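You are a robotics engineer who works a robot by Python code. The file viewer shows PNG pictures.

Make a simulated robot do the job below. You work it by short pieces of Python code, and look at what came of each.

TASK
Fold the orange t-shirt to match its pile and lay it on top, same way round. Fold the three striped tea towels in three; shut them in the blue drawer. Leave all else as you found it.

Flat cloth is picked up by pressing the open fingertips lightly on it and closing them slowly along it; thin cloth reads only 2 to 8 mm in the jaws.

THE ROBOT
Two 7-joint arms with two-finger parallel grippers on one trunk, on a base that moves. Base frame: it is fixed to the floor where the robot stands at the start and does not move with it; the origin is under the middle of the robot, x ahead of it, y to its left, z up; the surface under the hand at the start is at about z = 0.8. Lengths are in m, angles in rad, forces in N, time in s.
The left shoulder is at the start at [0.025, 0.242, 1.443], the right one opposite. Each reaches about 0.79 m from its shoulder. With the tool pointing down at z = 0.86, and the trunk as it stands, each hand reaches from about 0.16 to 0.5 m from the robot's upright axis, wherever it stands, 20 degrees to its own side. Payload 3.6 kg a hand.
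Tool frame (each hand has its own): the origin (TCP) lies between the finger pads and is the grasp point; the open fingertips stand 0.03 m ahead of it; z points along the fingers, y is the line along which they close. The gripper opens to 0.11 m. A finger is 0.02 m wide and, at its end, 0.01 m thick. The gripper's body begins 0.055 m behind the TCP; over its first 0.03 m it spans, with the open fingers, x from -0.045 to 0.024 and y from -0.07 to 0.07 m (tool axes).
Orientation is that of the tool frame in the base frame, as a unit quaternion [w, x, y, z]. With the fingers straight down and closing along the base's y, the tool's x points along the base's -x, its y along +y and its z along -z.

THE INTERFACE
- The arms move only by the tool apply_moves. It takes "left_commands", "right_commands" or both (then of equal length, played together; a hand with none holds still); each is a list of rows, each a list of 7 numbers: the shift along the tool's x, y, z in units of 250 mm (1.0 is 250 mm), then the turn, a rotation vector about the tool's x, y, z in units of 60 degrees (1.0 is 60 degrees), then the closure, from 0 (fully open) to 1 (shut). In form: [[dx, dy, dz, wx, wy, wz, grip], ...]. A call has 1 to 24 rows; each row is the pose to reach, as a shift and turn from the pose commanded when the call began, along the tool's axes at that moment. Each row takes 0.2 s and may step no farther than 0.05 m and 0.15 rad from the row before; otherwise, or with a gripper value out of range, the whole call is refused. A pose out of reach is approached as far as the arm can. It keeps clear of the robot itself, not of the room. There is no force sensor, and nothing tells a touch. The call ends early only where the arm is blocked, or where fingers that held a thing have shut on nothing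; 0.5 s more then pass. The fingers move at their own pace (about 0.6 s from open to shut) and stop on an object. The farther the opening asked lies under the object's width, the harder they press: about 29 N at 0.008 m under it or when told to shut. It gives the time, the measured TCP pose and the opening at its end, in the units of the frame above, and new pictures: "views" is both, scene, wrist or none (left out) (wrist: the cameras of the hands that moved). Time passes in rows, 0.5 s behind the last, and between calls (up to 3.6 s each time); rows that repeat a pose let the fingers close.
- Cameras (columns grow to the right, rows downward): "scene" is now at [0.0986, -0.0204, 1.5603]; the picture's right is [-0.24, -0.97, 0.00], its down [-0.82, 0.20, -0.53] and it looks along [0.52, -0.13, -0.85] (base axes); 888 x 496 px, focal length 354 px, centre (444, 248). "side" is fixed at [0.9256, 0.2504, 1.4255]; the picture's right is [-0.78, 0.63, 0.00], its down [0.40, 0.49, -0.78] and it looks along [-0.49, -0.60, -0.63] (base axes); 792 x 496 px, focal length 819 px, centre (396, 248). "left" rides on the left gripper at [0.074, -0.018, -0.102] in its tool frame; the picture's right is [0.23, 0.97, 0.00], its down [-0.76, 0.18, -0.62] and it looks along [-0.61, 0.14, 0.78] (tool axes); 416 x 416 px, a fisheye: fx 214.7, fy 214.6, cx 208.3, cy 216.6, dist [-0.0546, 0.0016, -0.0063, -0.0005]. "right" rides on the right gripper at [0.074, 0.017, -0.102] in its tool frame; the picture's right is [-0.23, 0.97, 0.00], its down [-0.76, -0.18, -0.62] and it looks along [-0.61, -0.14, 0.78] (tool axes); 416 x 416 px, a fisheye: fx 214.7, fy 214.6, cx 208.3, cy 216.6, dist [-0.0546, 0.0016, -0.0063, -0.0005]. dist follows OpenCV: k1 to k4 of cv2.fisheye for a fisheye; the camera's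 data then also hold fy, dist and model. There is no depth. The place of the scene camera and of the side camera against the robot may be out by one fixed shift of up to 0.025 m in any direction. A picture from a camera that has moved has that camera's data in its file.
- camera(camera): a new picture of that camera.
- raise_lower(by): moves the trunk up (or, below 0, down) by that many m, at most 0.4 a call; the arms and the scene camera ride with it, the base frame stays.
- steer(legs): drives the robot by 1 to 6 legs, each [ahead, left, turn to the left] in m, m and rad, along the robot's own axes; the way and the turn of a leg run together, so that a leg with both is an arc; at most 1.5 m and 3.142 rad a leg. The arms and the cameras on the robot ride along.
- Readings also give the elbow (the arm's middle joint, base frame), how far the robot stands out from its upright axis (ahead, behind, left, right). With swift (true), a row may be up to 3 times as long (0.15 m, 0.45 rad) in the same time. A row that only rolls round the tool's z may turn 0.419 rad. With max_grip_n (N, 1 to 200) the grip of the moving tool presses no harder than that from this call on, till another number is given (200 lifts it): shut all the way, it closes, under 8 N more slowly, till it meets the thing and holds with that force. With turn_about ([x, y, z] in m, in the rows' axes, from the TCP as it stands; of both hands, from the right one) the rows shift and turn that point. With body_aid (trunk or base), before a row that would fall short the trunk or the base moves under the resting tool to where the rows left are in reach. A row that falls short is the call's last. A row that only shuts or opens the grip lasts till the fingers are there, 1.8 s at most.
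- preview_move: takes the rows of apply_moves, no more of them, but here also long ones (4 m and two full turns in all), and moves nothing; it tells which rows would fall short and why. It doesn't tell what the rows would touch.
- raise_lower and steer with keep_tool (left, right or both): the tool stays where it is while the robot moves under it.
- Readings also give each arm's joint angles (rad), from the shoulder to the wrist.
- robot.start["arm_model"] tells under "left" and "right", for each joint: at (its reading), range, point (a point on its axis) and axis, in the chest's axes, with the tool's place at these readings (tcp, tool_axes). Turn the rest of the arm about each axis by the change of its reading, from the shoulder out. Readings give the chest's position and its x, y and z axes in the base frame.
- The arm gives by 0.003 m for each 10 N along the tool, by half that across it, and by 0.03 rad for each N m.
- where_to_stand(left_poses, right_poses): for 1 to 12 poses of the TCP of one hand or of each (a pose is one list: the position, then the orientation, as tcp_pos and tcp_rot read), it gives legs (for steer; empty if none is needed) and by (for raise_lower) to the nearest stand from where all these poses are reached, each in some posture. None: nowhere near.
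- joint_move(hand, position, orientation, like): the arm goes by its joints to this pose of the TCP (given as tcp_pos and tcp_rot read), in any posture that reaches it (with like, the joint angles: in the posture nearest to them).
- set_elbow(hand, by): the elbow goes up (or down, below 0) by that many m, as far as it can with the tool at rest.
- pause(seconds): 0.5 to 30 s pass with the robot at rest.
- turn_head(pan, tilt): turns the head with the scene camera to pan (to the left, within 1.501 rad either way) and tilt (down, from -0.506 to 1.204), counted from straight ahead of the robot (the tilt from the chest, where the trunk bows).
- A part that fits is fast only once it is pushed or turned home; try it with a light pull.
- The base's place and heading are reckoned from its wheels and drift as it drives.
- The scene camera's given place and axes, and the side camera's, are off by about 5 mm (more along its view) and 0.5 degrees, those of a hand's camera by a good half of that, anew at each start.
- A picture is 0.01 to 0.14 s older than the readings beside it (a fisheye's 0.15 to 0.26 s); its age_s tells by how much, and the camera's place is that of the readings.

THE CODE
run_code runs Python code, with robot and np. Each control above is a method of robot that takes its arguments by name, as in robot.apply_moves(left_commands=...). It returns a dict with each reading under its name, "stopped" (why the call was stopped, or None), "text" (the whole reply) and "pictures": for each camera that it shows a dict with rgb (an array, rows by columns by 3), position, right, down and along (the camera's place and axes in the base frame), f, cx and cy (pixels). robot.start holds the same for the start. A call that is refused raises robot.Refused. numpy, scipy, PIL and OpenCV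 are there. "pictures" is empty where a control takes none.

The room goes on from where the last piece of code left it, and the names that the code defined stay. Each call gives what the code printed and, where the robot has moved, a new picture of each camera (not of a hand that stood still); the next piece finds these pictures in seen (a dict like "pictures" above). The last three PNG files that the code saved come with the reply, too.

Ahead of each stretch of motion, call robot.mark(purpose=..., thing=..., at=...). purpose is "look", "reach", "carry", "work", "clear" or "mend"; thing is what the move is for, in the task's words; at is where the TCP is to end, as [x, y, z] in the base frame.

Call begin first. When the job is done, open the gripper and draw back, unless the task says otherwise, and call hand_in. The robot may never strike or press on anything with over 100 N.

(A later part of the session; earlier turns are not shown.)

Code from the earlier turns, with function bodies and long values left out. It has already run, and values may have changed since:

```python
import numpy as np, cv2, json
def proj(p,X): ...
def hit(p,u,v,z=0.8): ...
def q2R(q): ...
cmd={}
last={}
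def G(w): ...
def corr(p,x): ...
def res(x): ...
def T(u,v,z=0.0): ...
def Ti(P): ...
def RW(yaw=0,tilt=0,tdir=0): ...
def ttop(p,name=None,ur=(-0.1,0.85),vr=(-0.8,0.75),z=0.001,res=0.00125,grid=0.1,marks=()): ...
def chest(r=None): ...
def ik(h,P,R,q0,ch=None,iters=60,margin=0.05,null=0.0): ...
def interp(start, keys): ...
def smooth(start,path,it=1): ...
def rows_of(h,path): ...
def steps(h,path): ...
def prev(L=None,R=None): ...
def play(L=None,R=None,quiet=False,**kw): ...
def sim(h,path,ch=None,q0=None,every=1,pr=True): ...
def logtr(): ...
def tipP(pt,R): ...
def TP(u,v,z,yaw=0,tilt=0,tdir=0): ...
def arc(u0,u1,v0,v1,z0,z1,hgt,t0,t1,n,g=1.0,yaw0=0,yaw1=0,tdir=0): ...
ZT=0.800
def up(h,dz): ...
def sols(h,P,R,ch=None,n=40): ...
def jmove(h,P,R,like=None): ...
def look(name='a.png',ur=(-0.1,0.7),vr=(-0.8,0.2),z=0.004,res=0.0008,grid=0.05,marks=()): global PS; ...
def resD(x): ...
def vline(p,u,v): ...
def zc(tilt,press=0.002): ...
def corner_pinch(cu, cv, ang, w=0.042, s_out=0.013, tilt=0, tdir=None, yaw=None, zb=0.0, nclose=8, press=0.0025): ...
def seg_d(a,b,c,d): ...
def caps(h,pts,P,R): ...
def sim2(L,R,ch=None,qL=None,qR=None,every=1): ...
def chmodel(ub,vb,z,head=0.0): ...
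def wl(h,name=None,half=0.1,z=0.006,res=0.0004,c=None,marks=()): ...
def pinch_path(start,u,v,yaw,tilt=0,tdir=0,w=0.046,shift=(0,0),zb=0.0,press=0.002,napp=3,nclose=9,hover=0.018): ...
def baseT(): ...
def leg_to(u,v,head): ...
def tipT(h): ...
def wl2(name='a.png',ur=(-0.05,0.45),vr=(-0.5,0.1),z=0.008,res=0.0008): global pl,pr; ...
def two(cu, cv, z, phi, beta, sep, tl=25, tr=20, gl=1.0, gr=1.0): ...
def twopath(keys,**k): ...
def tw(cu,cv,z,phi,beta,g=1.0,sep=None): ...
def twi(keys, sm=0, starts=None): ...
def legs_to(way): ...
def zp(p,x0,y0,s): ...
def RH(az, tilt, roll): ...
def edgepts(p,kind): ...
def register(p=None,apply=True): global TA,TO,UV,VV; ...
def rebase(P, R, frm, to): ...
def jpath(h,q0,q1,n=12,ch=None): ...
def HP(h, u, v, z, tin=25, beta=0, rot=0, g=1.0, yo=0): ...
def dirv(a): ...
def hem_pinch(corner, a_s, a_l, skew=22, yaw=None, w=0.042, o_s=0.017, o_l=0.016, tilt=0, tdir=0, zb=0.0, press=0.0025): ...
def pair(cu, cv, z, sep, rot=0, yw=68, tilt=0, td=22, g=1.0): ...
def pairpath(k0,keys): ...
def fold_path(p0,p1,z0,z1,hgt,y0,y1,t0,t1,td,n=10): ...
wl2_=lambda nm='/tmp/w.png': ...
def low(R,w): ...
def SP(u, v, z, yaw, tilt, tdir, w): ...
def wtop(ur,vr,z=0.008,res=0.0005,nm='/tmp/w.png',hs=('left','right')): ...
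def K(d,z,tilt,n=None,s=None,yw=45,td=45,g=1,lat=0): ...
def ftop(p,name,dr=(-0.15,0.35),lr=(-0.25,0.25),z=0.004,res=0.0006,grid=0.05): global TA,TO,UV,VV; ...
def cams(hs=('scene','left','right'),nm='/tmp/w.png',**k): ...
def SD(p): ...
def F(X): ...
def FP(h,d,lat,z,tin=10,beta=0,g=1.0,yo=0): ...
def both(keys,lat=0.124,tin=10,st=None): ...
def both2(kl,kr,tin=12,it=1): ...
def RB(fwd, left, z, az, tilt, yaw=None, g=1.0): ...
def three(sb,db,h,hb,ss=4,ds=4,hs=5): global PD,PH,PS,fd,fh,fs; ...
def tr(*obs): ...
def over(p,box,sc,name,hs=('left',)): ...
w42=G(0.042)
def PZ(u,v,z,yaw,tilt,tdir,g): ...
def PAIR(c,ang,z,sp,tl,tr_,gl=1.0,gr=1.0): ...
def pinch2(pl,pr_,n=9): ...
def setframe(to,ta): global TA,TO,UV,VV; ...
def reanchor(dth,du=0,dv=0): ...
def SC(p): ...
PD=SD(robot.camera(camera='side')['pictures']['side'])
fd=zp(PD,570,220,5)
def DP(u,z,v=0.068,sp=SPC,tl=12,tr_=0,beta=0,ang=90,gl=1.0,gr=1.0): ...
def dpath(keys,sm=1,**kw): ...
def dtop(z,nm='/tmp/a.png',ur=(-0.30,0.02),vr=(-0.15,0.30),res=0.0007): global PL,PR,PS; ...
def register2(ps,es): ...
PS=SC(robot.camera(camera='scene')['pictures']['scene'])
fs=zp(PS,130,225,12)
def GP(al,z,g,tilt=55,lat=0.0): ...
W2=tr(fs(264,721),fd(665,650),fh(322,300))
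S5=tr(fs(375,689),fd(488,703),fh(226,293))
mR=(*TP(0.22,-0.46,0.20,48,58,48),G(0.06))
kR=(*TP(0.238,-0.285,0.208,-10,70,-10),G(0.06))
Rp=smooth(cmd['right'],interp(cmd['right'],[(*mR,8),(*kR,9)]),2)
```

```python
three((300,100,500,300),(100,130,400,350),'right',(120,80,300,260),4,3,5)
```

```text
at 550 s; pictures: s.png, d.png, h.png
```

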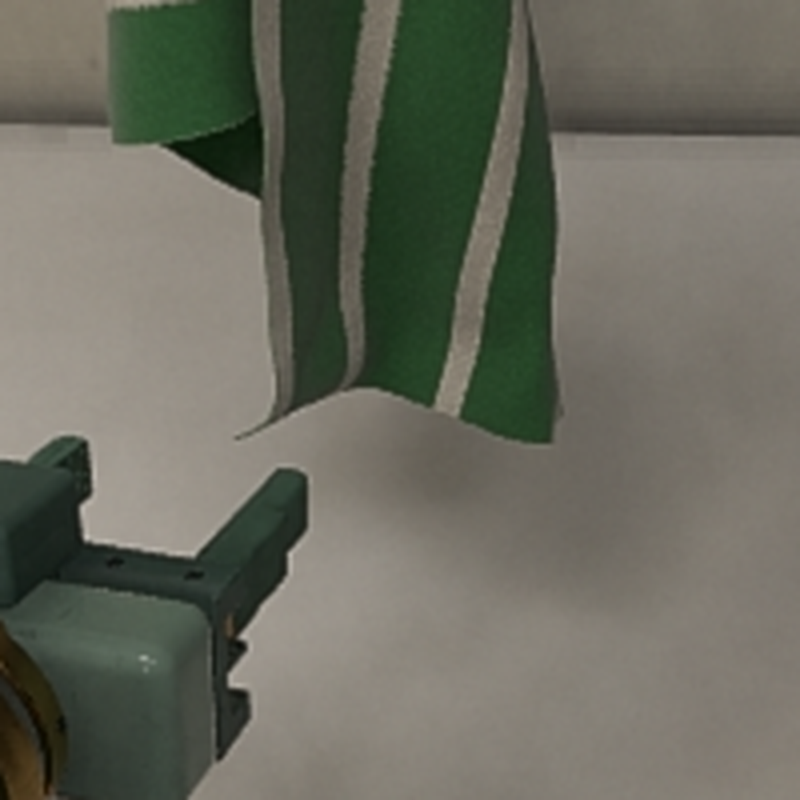

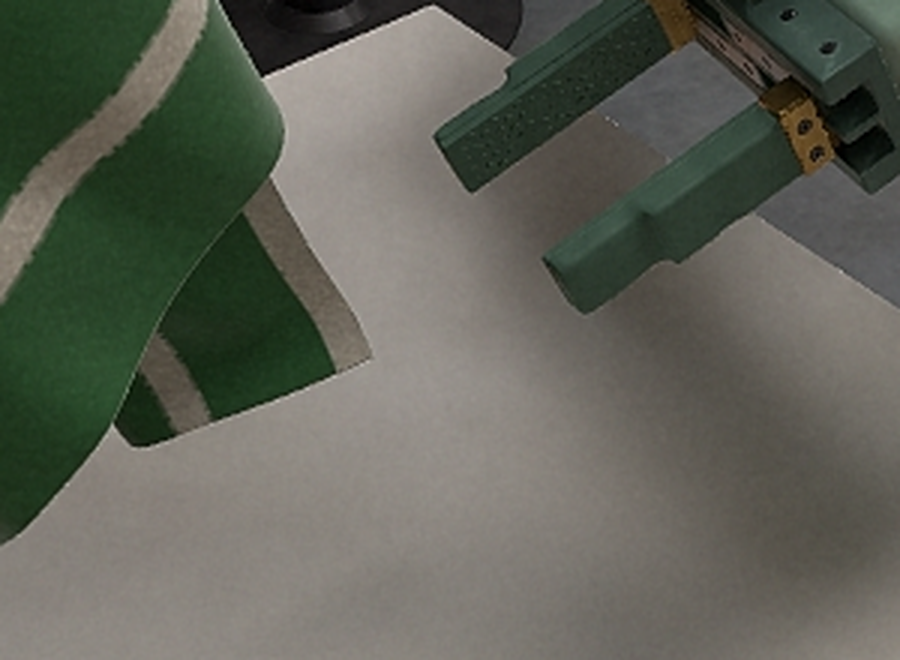

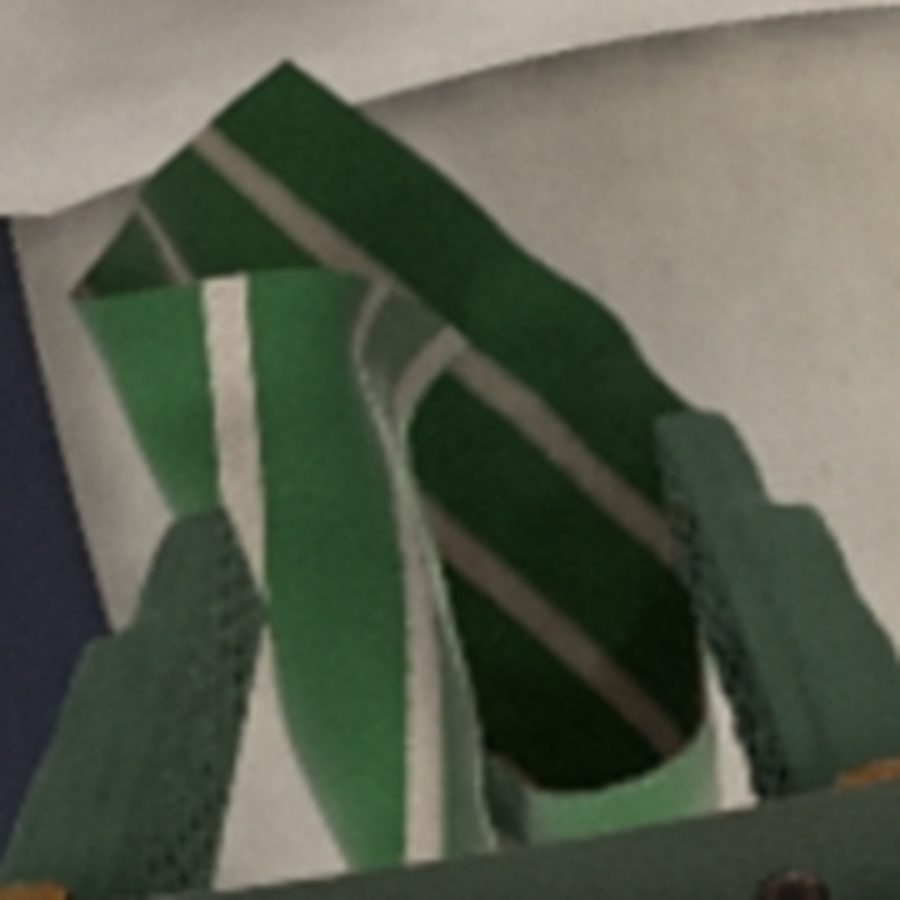

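```python
W2=tr(fs(236,438),fd(372,357),fh(463,342)); S5=tr(fs(346,389),fd(192,428),fh(388,283))
print('side+hand'); W2b=tr(fd(372,357),fh(463,342)); S5b=tr(fd(192,428),fh(388,283))
P=np.array(last['right_tcp_pos']); R=q2R(last['right_tcp_rot']); w=0.03
for s in (1,-1):
    for x in (-.01,.01):
        X=P+R@np.array([x,s*w,0.03]); print(s,x,((np.ravel(proj(PD,X))[:2]-[100,130]+.5)*3).round(),((np.ravel(proj(PS,X))[:2]-[300,100]+.5)*4).round(),((np.ravel(proj(PH,X))[:2]-[120,80]+.5)*5).round())
```

```text
[ 0.292 -0.291  0.189] [0.0016 0.0042 0.0041]
[ 0.337 -0.319  0.171] [0.0014 0.0049 0.0057]
side+hand
[ 0.291 -0.292  0.188] [0.004 0.004]
[ 0.337 -0.318  0.171] [0.0052 0.0052]
1 -0.01 [572. 275.] [ 89. 471.] [654. 534.]
1 0.01 [599. 319.] [ 95. 527.] [635. 412.]
-1 -0.01 [475. 171.] [270. 498.] [260. 611.]
-1 0.01 [503. 215.] [273. 555.] [216. 500.]
at 550 s; pictures: none, as the robot has not moved
```

```python
W2=tr(fs(236-5,438+29),fd(372+33,357+26),fh(463,342)); S5=tr(fs(346-5,389+29),fd(192+33,428+26),fh(388,283))
tg=W2+(S5-W2)*0.6+np.array([0,-0.004,0.026]); print(tg)
p1=(*TP(W2[0]-0.005,W2[1]-0.006,tg[2]+0.004,-14,70,-14),G(0.05)); p2=(*TP(*tg,-18,70,-18),G(0.05))
Rp=interp(cmd['right'],[(*p1,3),(*p2,3)])
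sim('right',Rp,every=5)
if prev(None,Rp):
    play(None,Rp)
    three((300,100,500,300),(100,130,400,350),'right',(120,80,300,260),4,3,5)
```

```text
[ 0.285 -0.288  0.183] [0.001  0.001  0.0014]
[ 0.331 -0.315  0.166] [0.0026 0.0002 0.0026]
[ 0.31252236 -0.30837118  0.19894862]
right 0 [ 0.84 -0.31 -1.26  1.54  0.2  -2.33  2.09] err 0.0 0.0 elbow [ 0.02 -0.52  0.19]
right 5 [ 0.99 -0.3  -1.23  1.32  0.28 -2.25  2.17] err 0.0 0.0 elbow [ 0.05 -0.52  0.22]
right 6 steps [0.014 0.023]
every row is in reach
t 551.6 stopped None base [0.1616, -0.4307, 0.079] chest [0.2116, -0.4272, 1.2045] pitch 7.6 trunk [-0.318, 0.446] out [0.62, 0.31, 0.3, 0.31]
  left [ 0.7473 -0.3366  1.3645] err mm [ 0.1 -1.2  0.2] rot err 0.006 w 0.002 elbow [0.46, -0.257, 1.3778] q [2.36, -0.211, -1.866, 0.906, 2.021, -2.463, 2.539]
  right [ 0.689  -0.2963  1.0098] err mm [0.  0.1 0.6] rot err 0.003 w 0.0502 elbow [0.4568, -0.5271, 1.013] q [0.949, -0.314, -1.189, 1.323, 0.202, -2.22, 2.112]
at 552 s; pictures: scene, right, side, s.png, d.png, h.png
```

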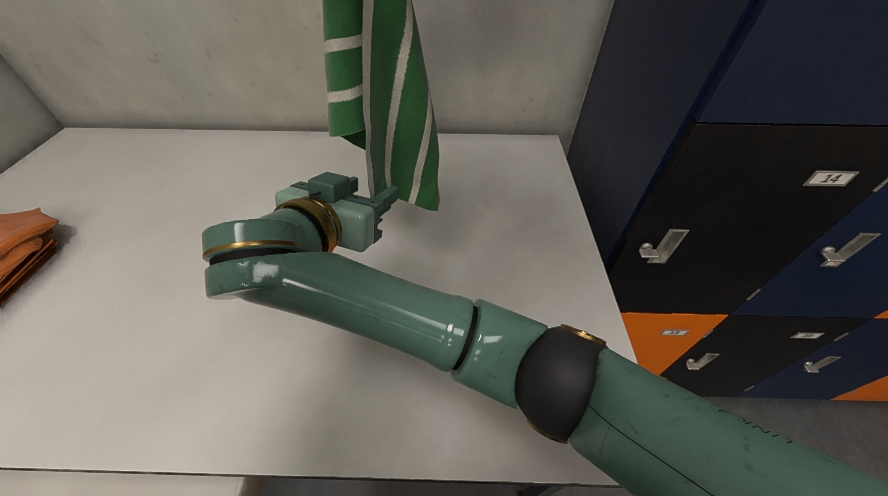

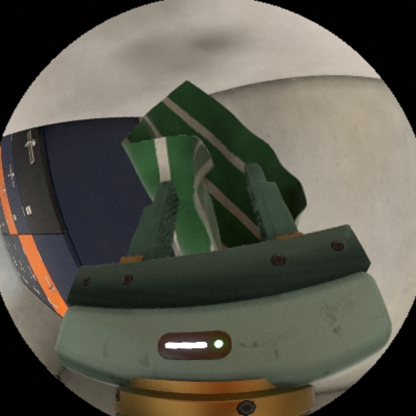

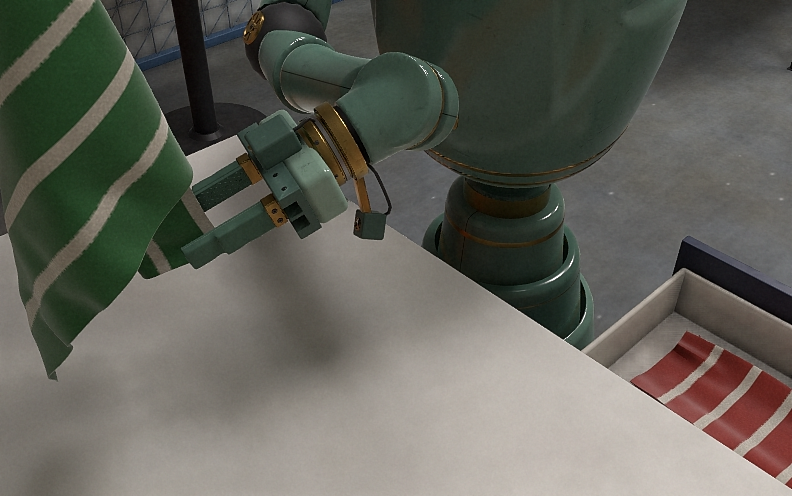

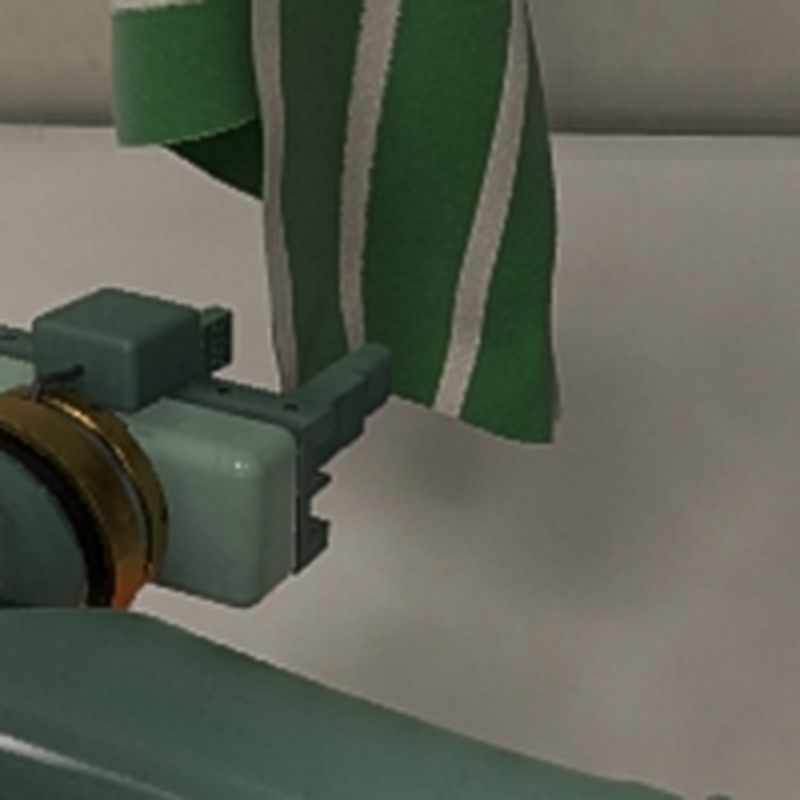

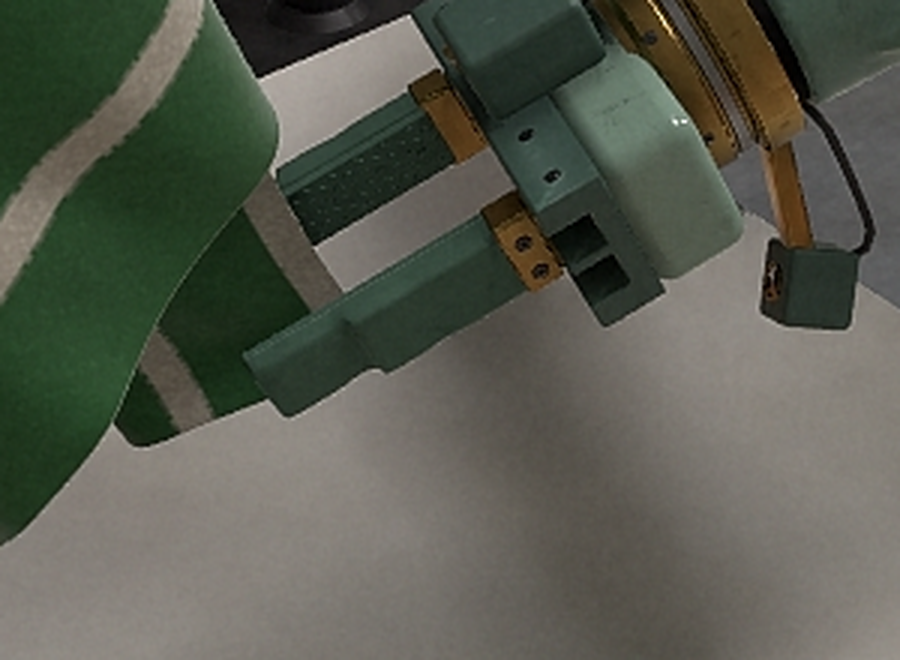

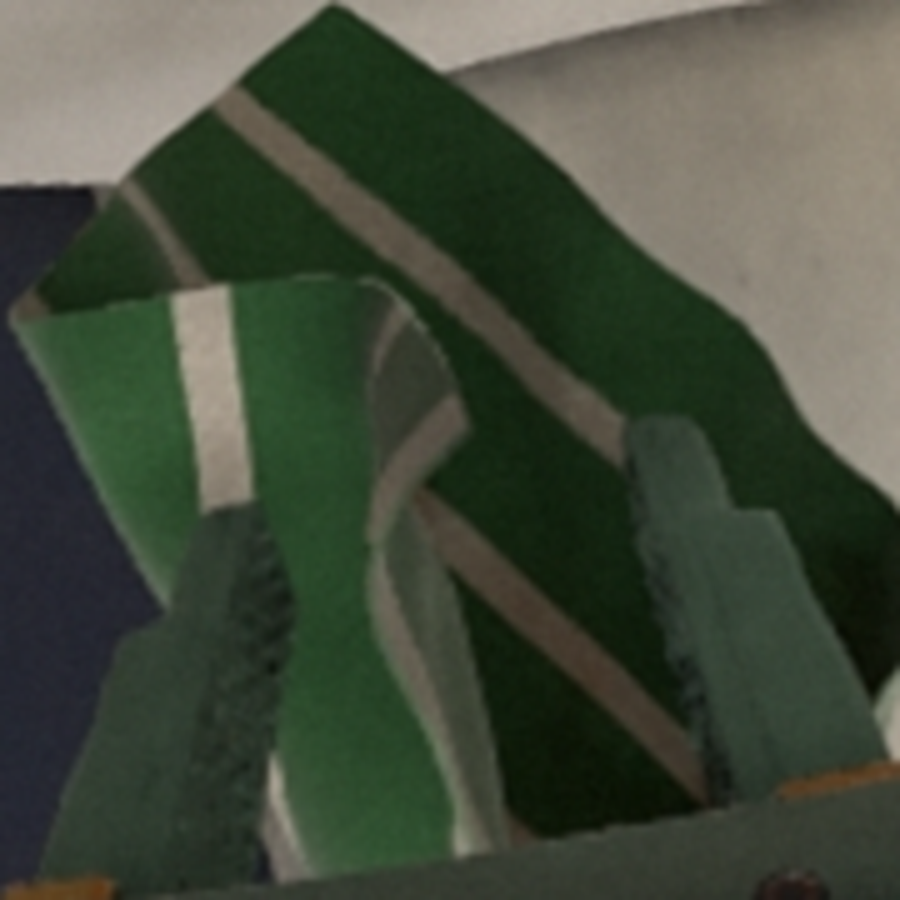

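```python
robot.mark(purpose='reach',thing='green striped tea towel, second corner',at=list(cmd['right'][0]))
play(None,interp(cmd['right'],[(None,None,1.0,1)]),quiet=True); print(last['right_grip_width'])
Le=HP('left',0.38,-0.135,0.35,55,15); Re=HP('right',0.38,-0.52,0.335,8,12)
Lp=smooth(cmd['left'],interp(cmd['left'],[(*TP(0.37,-0.22,0.47,-20,62,-20),1.0,11),(*Le,11)]),2); Rp=smooth(cmd['right'],interp(cmd['right'],[(*TP(0.29,-0.43,0.24,45,42,45),1.0,11),(*Re,11)]),2)
print([round(float(np.linalg.norm((a[0]+0.03*a[1][:,2])-(b[0]+0.03*b[1][:,2]))),3) for a,b in zip(Lp,Rp)])
if last['right_grip_width']>0.0012 and prev(Lp,Rp):
    robot.mark(purpose='work',thing='green striped tea towel, spread by two corners',at=list(Re[0]))
    play(Lp,Rp)
    three((160,0,600,300),(0,0,400,496),'left',(60,0,340,260),3,2,3)
```

```text
0.002
[0.348, 0.339, 0.331, 0.324, 0.318, 0.314, 0.312, 0.312, 0.313, 0.316, 0.317, 0.316, 0.314, 0.313, 0.315, 0.319, 0.324, 0.333, 0.343, 0.355, 0.369, 0.385]
left 22 steps [0.014 0.112]
right 22 steps [0.015 0.108]
every row is in reach
t 557.9 stopped None base [0.1616, -0.4307, 0.079] chest [0.2118, -0.4271, 1.2042] pitch 7.6 trunk [-0.318, 0.446] out [0.68, 0.31, 0.5, 0.39]
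  left [ 0.7684 -0.1033  1.1663] err mm [ 0.3 -0.9 -0.3] rot err 0.004 w 0.002 elbow [0.456, 0.0102, 1.192] q [1.597, 0.668, -0.946, 0.803, 2.705, -1.963, -0.867]
  right [ 0.7889 -0.5158  1.1643] err mm [-0.6 -0.2  0.2] rot err 0.007 w 0.002 elbow [0.5601, -0.713, 1.212] q [1.681, 0.307, -0.967, 1.148, 2.103, -2.354, 0.056]
at 558 s; pictures: scene, right, left, side, s.png, d.png, h.png
```

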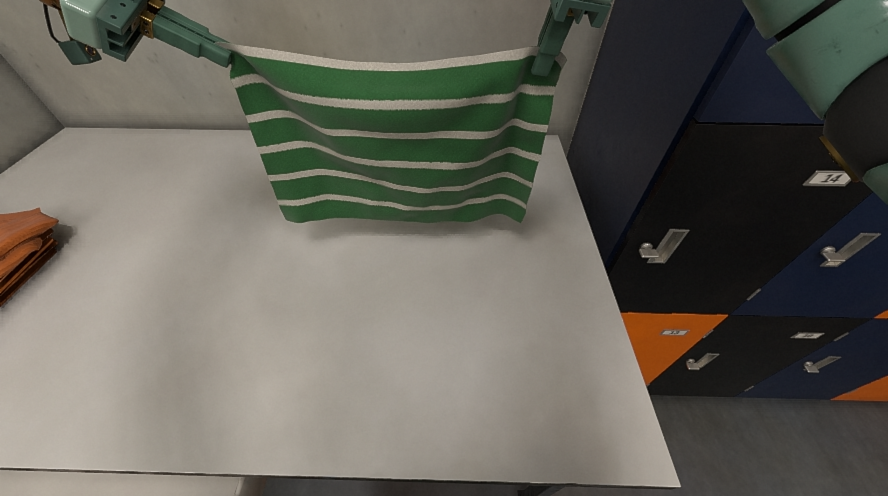

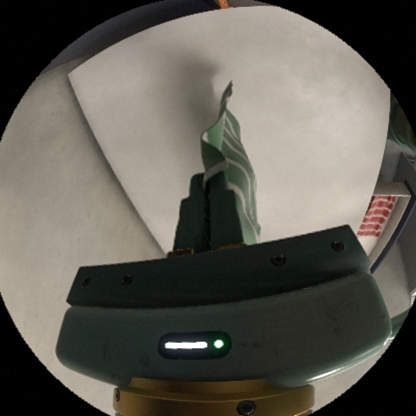

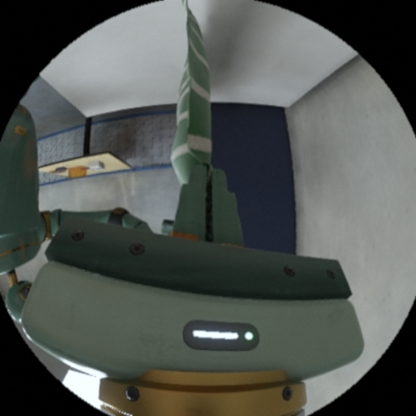

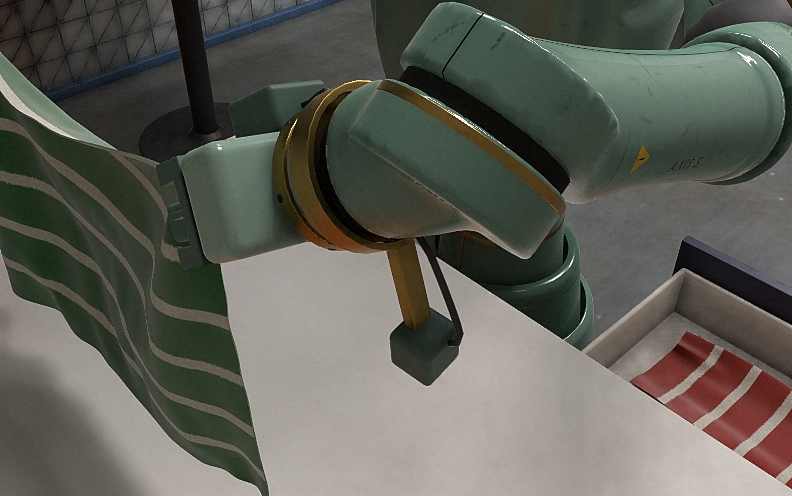

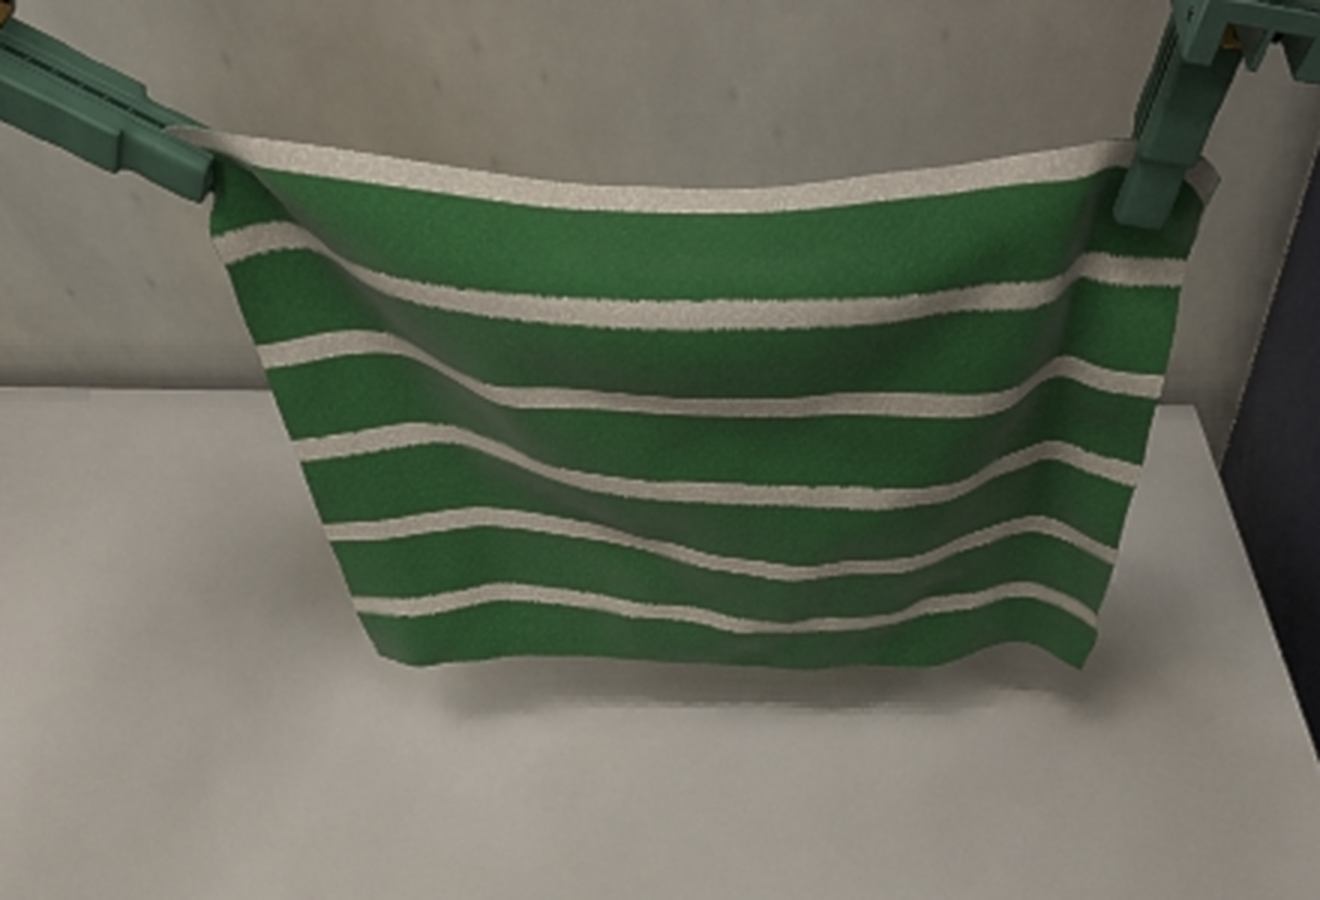

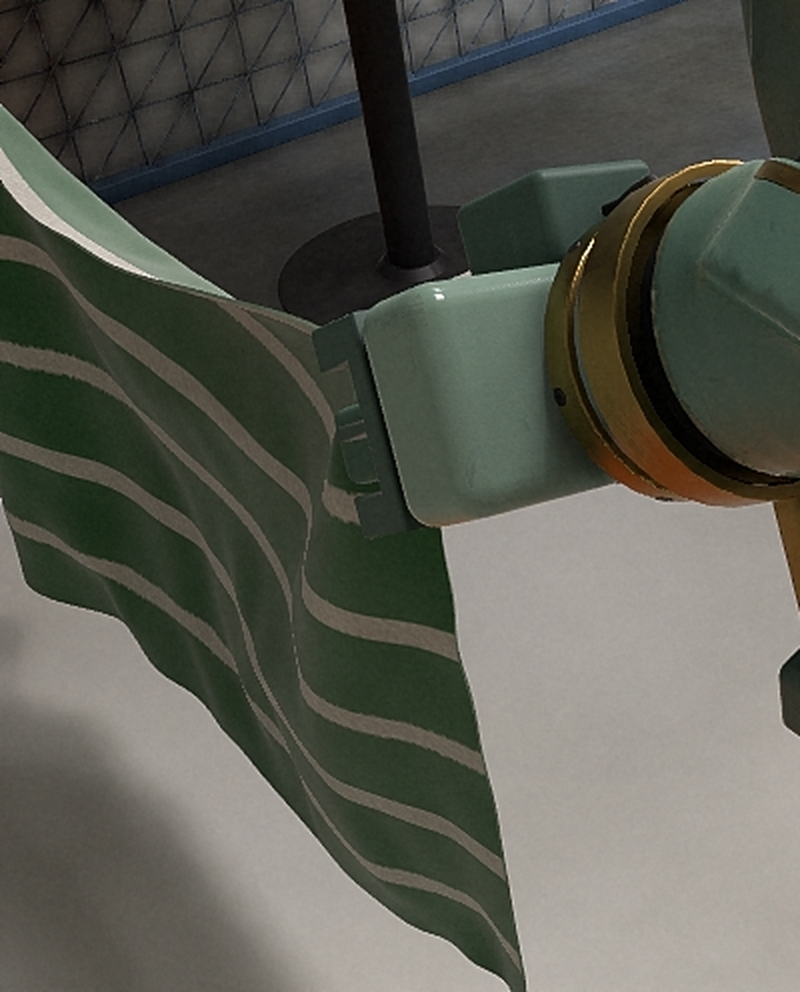

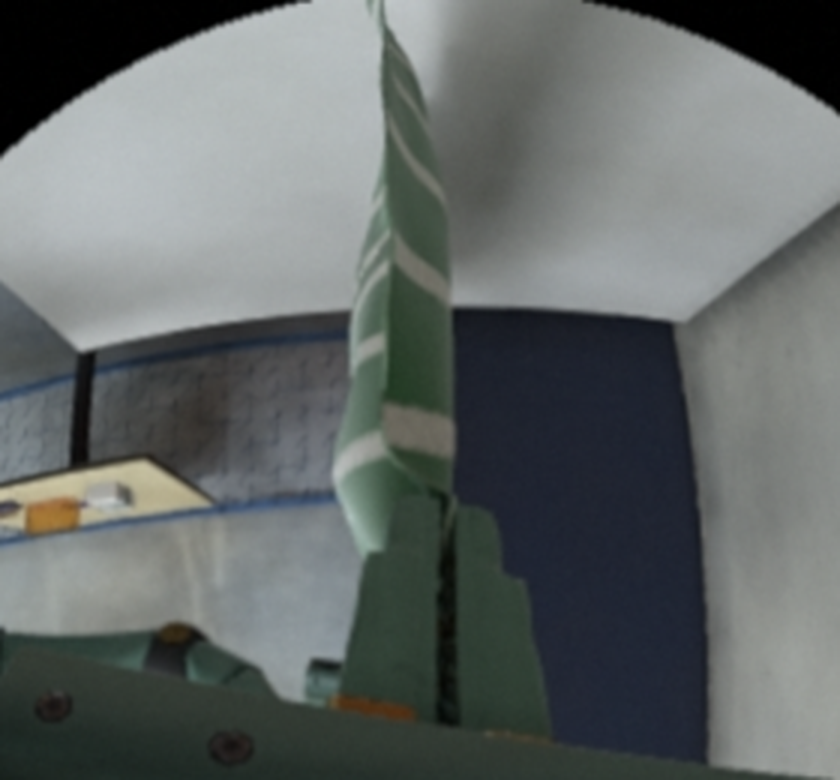

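```python
kl=[(0.395,-0.125,0.315,55,18,0,3),(0.36,-0.125,0.283,55,18,0,2),(0.31,-0.125,0.25,53,18,0,2),(0.26,-0.125,0.195,50,18,0,3),(0.165,-0.125,0.095,45,18,0,5),(0.078,-0.125,0.02,38,18,0,5)]
kr=[(0.395,-0.52,0.302,5,14,0,3),(0.36,-0.52,0.27,5,14,0,2),(0.31,-0.52,0.237,5,14,0,2),(0.26,-0.52,0.185,5,14,0,3),(0.165,-0.52,0.085,5,15,-5,5),(0.08,-0.52,0.012,5,15,-10,5)]
Lp=smooth(cmd['left'],interp(cmd['left'],[(*HP('left',*k[:6]),k[6]) for k in kl]),1)
Rp=smooth(cmd['right'],interp(cmd['right'],[(*HP('right',*k[:6]),k[6]) for k in kr]),1)
if prev(Lp,Rp):
    robot.mark(purpose='work',thing='green striped tea towel, lay out flat',at=list(Rp[-1][0]))
    play(Lp,Rp)
    three((200,200,660,496),(60,100,700,496),'left',(60,0,340,280),3,2,3)
```

```text
left 20 steps [0.028 0.024]
right 20 steps [0.028 0.021]
every row is in reach
t 564.2 stopped None base [0.1616, -0.4307, 0.079] chest [0.2113, -0.427, 1.2049] pitch 7.6 trunk [-0.318, 0.446] out [0.37, 0.31, 0.62, 0.48]
  left [ 0.4626 -0.1164  0.8424] err mm [-0.9 -0.9 -0.1] rot err 0.005 w 0.002 elbow [0.2039, 0.123, 1.1448] q [0.03, 1.449, -0.635, 2.112, 1.906, -0.562, -1.403]
  right [ 0.4874 -0.5304  0.841 ] err mm [-0.5 -0.9  0.1] rot err 0.003 w 0.002 elbow [0.4191, -0.8281, 0.9929] q [0.744, 0.684, -1.342, 2.349, 1.194, -2.086, 0.785]
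at 564 s; pictures: scene, right, left, side, s.png, d.png, h.png
```

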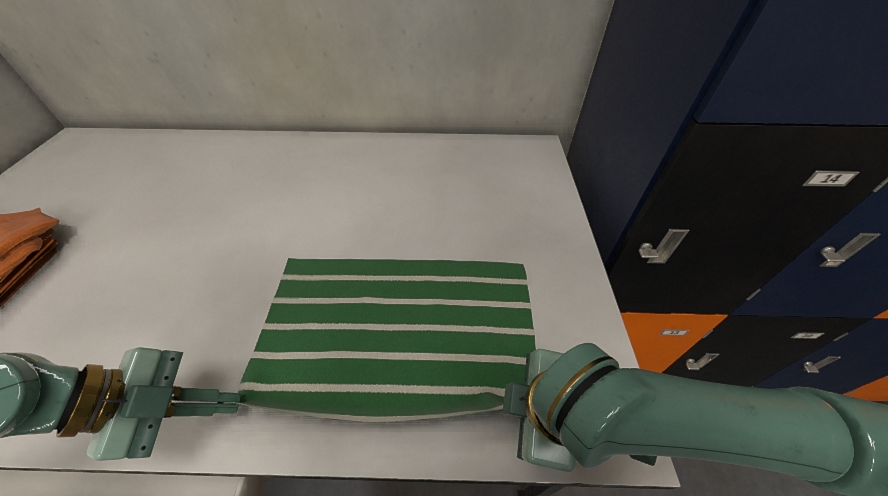

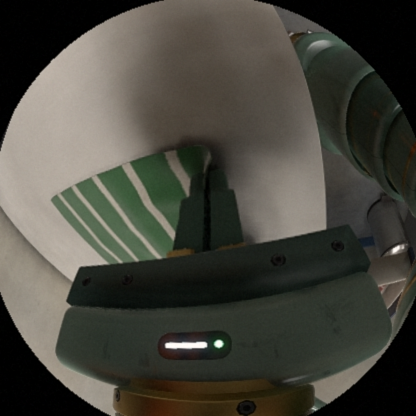

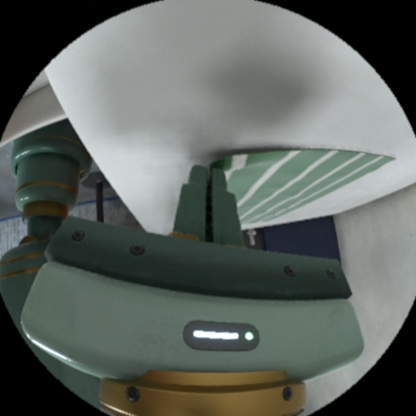

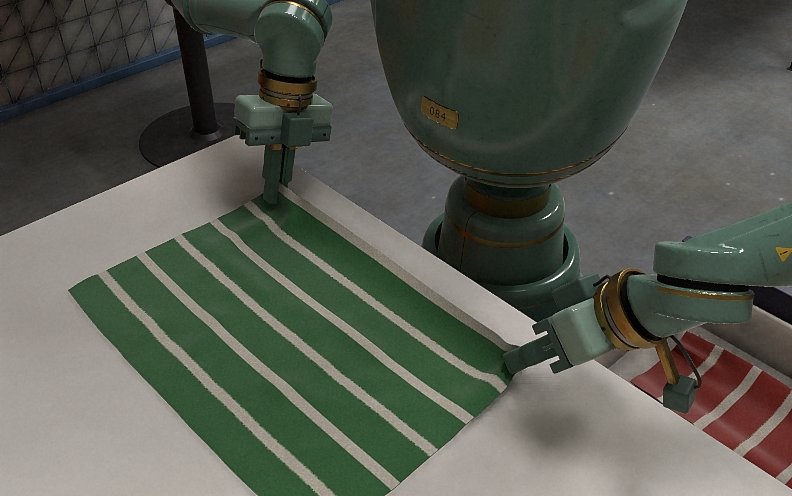

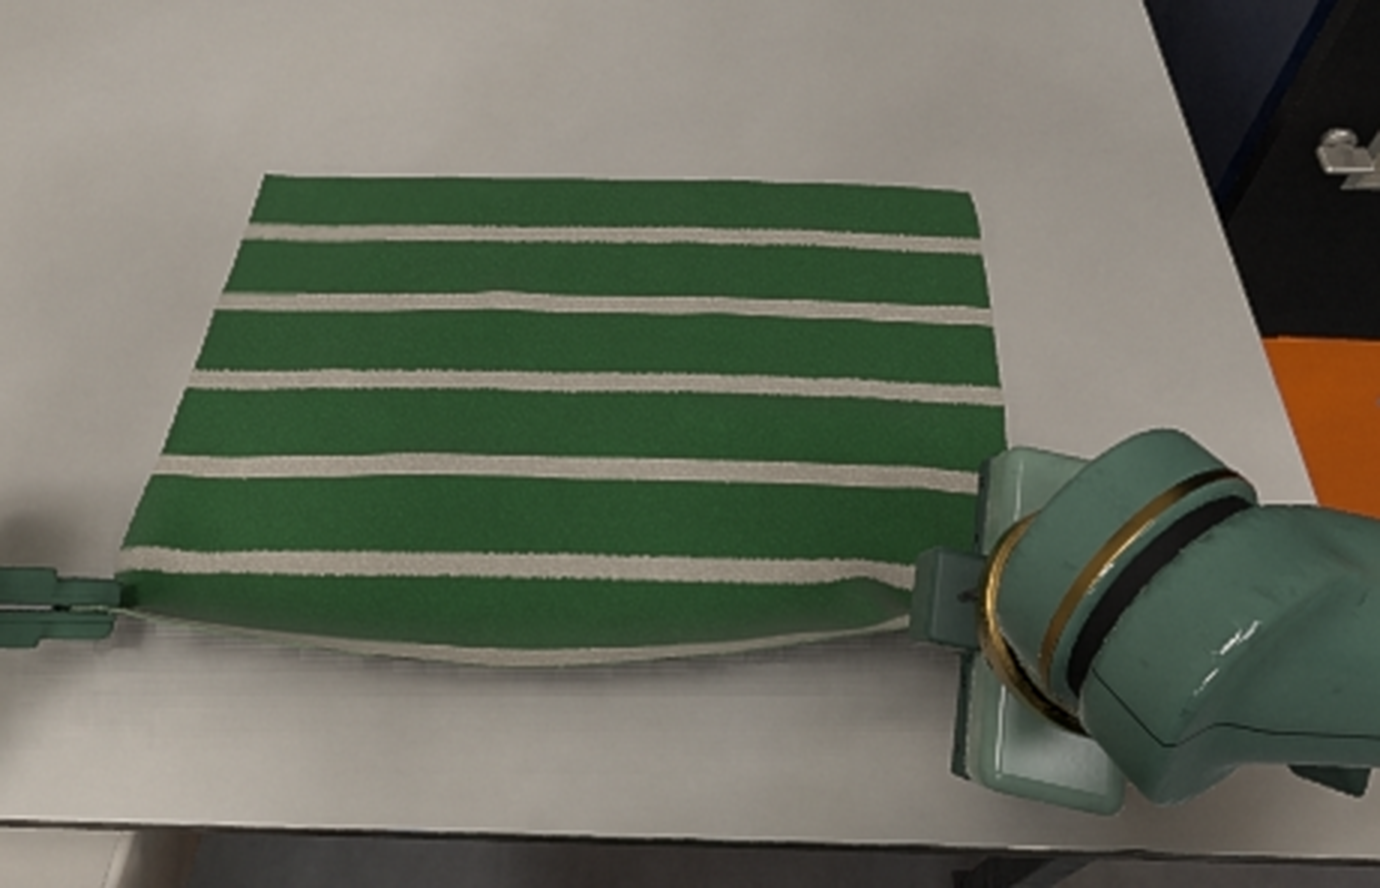

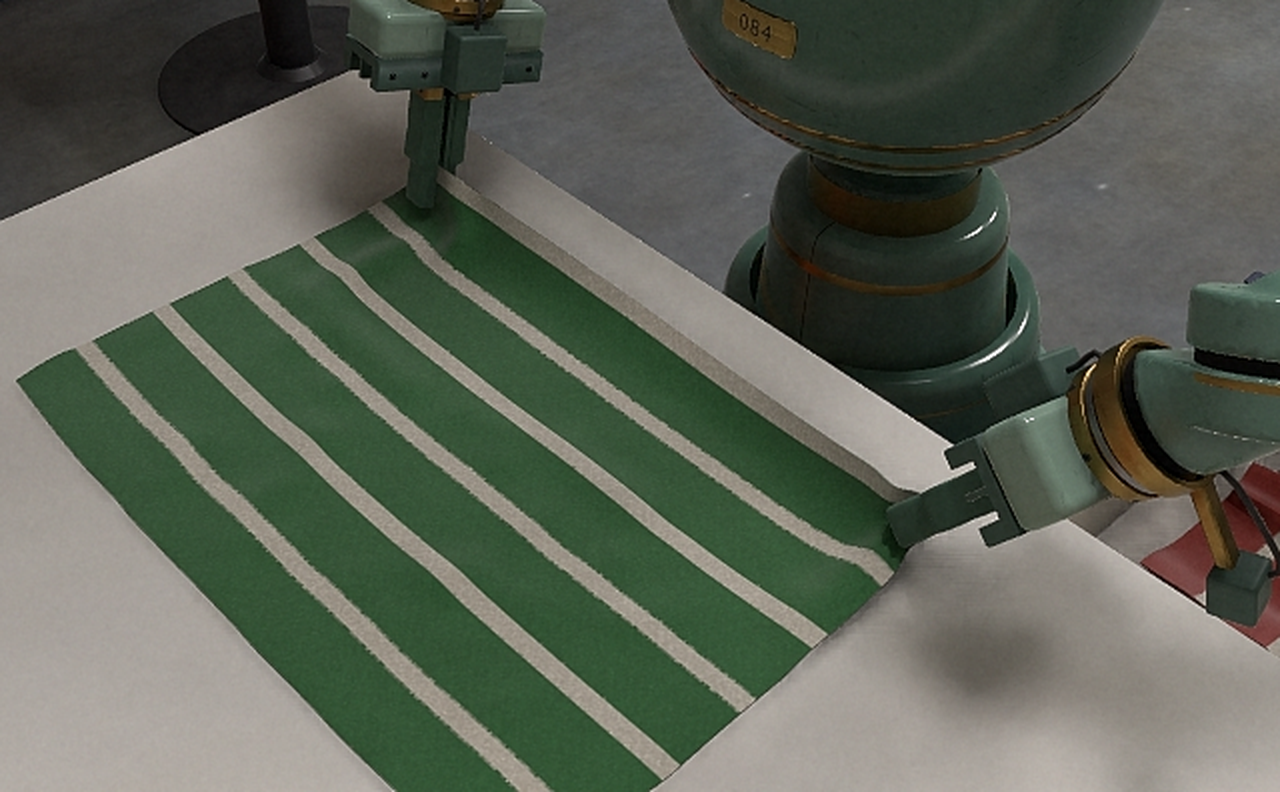

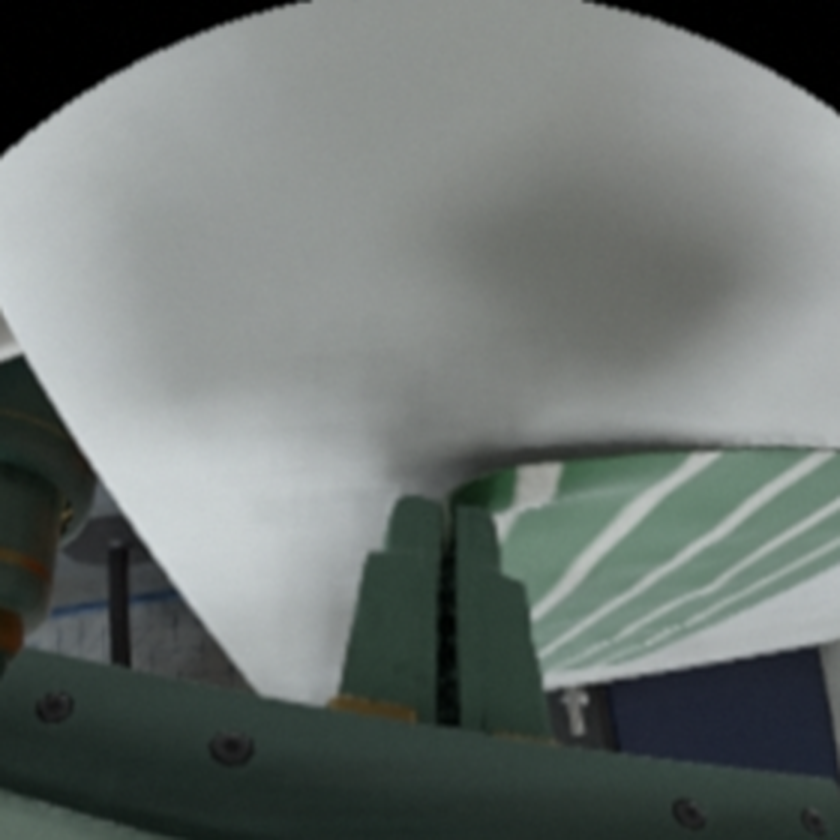

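```python
for px in [(970,193),(1006,447),(265,175),(120,560)]: print(Ti(hit(*fs(*px),ZT+0.002)).round(3))
g=G(0.022)
Rp=interp(cmd['right'],[(*HP('right',0.076,-0.52,0.012,5,12,-10,g),3),(*HP('right',0.025,-0.548,0.014,5,-2,-10,g),4),(*HP('right',0.02,-0.565,0.045,5,-10,-5,g),2)])
Lp=interp(cmd['left'],[(*HP('left',0.075,-0.125,0.017,36,14,0,g),3),(*HP('left',0.03,-0.112,0.017,28,2,0,g),4),(*HP('left',0.035,-0.09,0.05,20,-4,0,g),2)])
aL=PZ(0.325,-0.40,0.035,-180,12,0,w42); aR=PZ(0.07,-0.40,0.035,180,0,0,w42)
mL=PZ(0.21,-0.2,0.10,-130,12,-40,w42); mR=PZ(0.06,-0.49,0.075,130,0,0,w42)
Lp=Lp[:-1]+smooth(Lp[-2],Lp[-1:]+interp(Lp[-1],[(*mL,8),(*aL,8)]),2)
Rp=Rp[:-1]+smooth(Rp[-2],Rp[-1:]+interp(Rp[-1],[(*mR,7),(*aR,7)]),2)
sim2(Lp,Rp,every=4)
if prev(Lp,Rp):
    robot.mark(purpose='clear',thing='green striped tea towel',at=list(Rp[8][0]))
    play(Lp[:9],Rp[:9],quiet=True)
    robot.mark(purpose='reach',thing='green striped tea towel, one-third line',at=list(aR[0]))
    play(Lp[9:],Rp[9:])
    wtop((0.0,0.38),(-0.60,-0.27),z=0.002,res=0.0005)
```

```text
[ 0.349 -0.555  0.002]
[ 0.179 -0.555  0.002]
[ 0.352 -0.106  0.002]
[ 0.108 -0.112  0.002]
0 L [ 0.   1.4 -0.6  2.1  1.9 -0.6 -1.3] e0.000 [-0.17  0.15  0.34] R [ 0.8  0.7 -1.3  2.3  1.2 -2.1  0.8] e0.000 [-0.01 -0.82  0.2 ] gap 0.354
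4 L [ 0.1  1.5 -0.7  2.2  1.8 -0.8 -1. ] e0.000 [-0.17  0.15  0.35] R [ 0.8  0.8 -1.3  2.4  1.4 -2.   0.7] e0.000 [-0.01 -0.84  0.21] gap 0.370
8 L [ 0.3  1.4 -0.6  2.2  1.8 -1.3 -0.6] e0.000 [-0.16  0.15  0.35] R [ 0.9  0.9 -1.3  2.4  1.7 -1.9  0.6] e0.000 [-0.01 -0.86  0.25] gap 0.373
12 L [ 0.6  1.1 -0.7  2.2  1.8 -1.8 -0.5] e0.000 [-0.09  0.1   0.27] R [ 1.1  0.7 -1.4  2.3  1.8 -2.   0.4] e0.000 [ 0.05 -0.82  0.26] gap 0.311
16 L [ 0.9  0.8 -0.9  2.   1.7 -2.  -0.6] e0.000 [-0.    0.04  0.25] R [ 1.2  0.5 -1.5  2.3  1.8 -2.1  0. ] e0.000 [ 0.08 -0.77  0.27] gap 0.193
20 L [ 1.1  0.4 -1.1  1.7  1.6 -2.  -1. ] e0.000 [ 0.06 -0.06  0.24] R [ 1.2  0.3 -1.6  2.1  1.8 -2.  -0.5] e0.000 [ 0.09 -0.71  0.25] gap 0.115
24 L [ 1.2  0.  -1.2  1.1  1.3 -1.8 -1.6] e0.000 [ 0.09 -0.18  0.26] R [ 1.2  0.3 -1.6  2.   1.7 -2.  -0.7] e0.000 [ 0.1  -0.69  0.25] gap 0.059
left 25 steps [0.03  0.112]
right 25 steps [0.018 0.125]
every row is in reach
t 570.9 stopped None base [0.1616, -0.4308, 0.079] chest [0.2115, -0.4272, 1.2045] pitch 7.6 trunk [-0.318, 0.446] out [0.64, 0.31, 0.3, 0.34]
  left [ 0.7273 -0.3961  0.8669] err mm [-0.3 -1.4  0.5] rot err 0.007 w 0.0429 elbow [0.4819, -0.1959, 1.0441] q [1.131, -0.023, -1.1, 1.089, 1.276, -1.873, -1.646]
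  right [ 0.4795 -0.4089  0.8646] err mm [ 0.3 -0.3 -0.4] rot err 0.003 w 0.0419 elbow [0.4721, -0.689, 0.982] q [0.892, 0.22, -1.306, 1.997, 1.772, -2.426, -0.644]
at 571 s; pictures: scene, right, left, side, w.png
```

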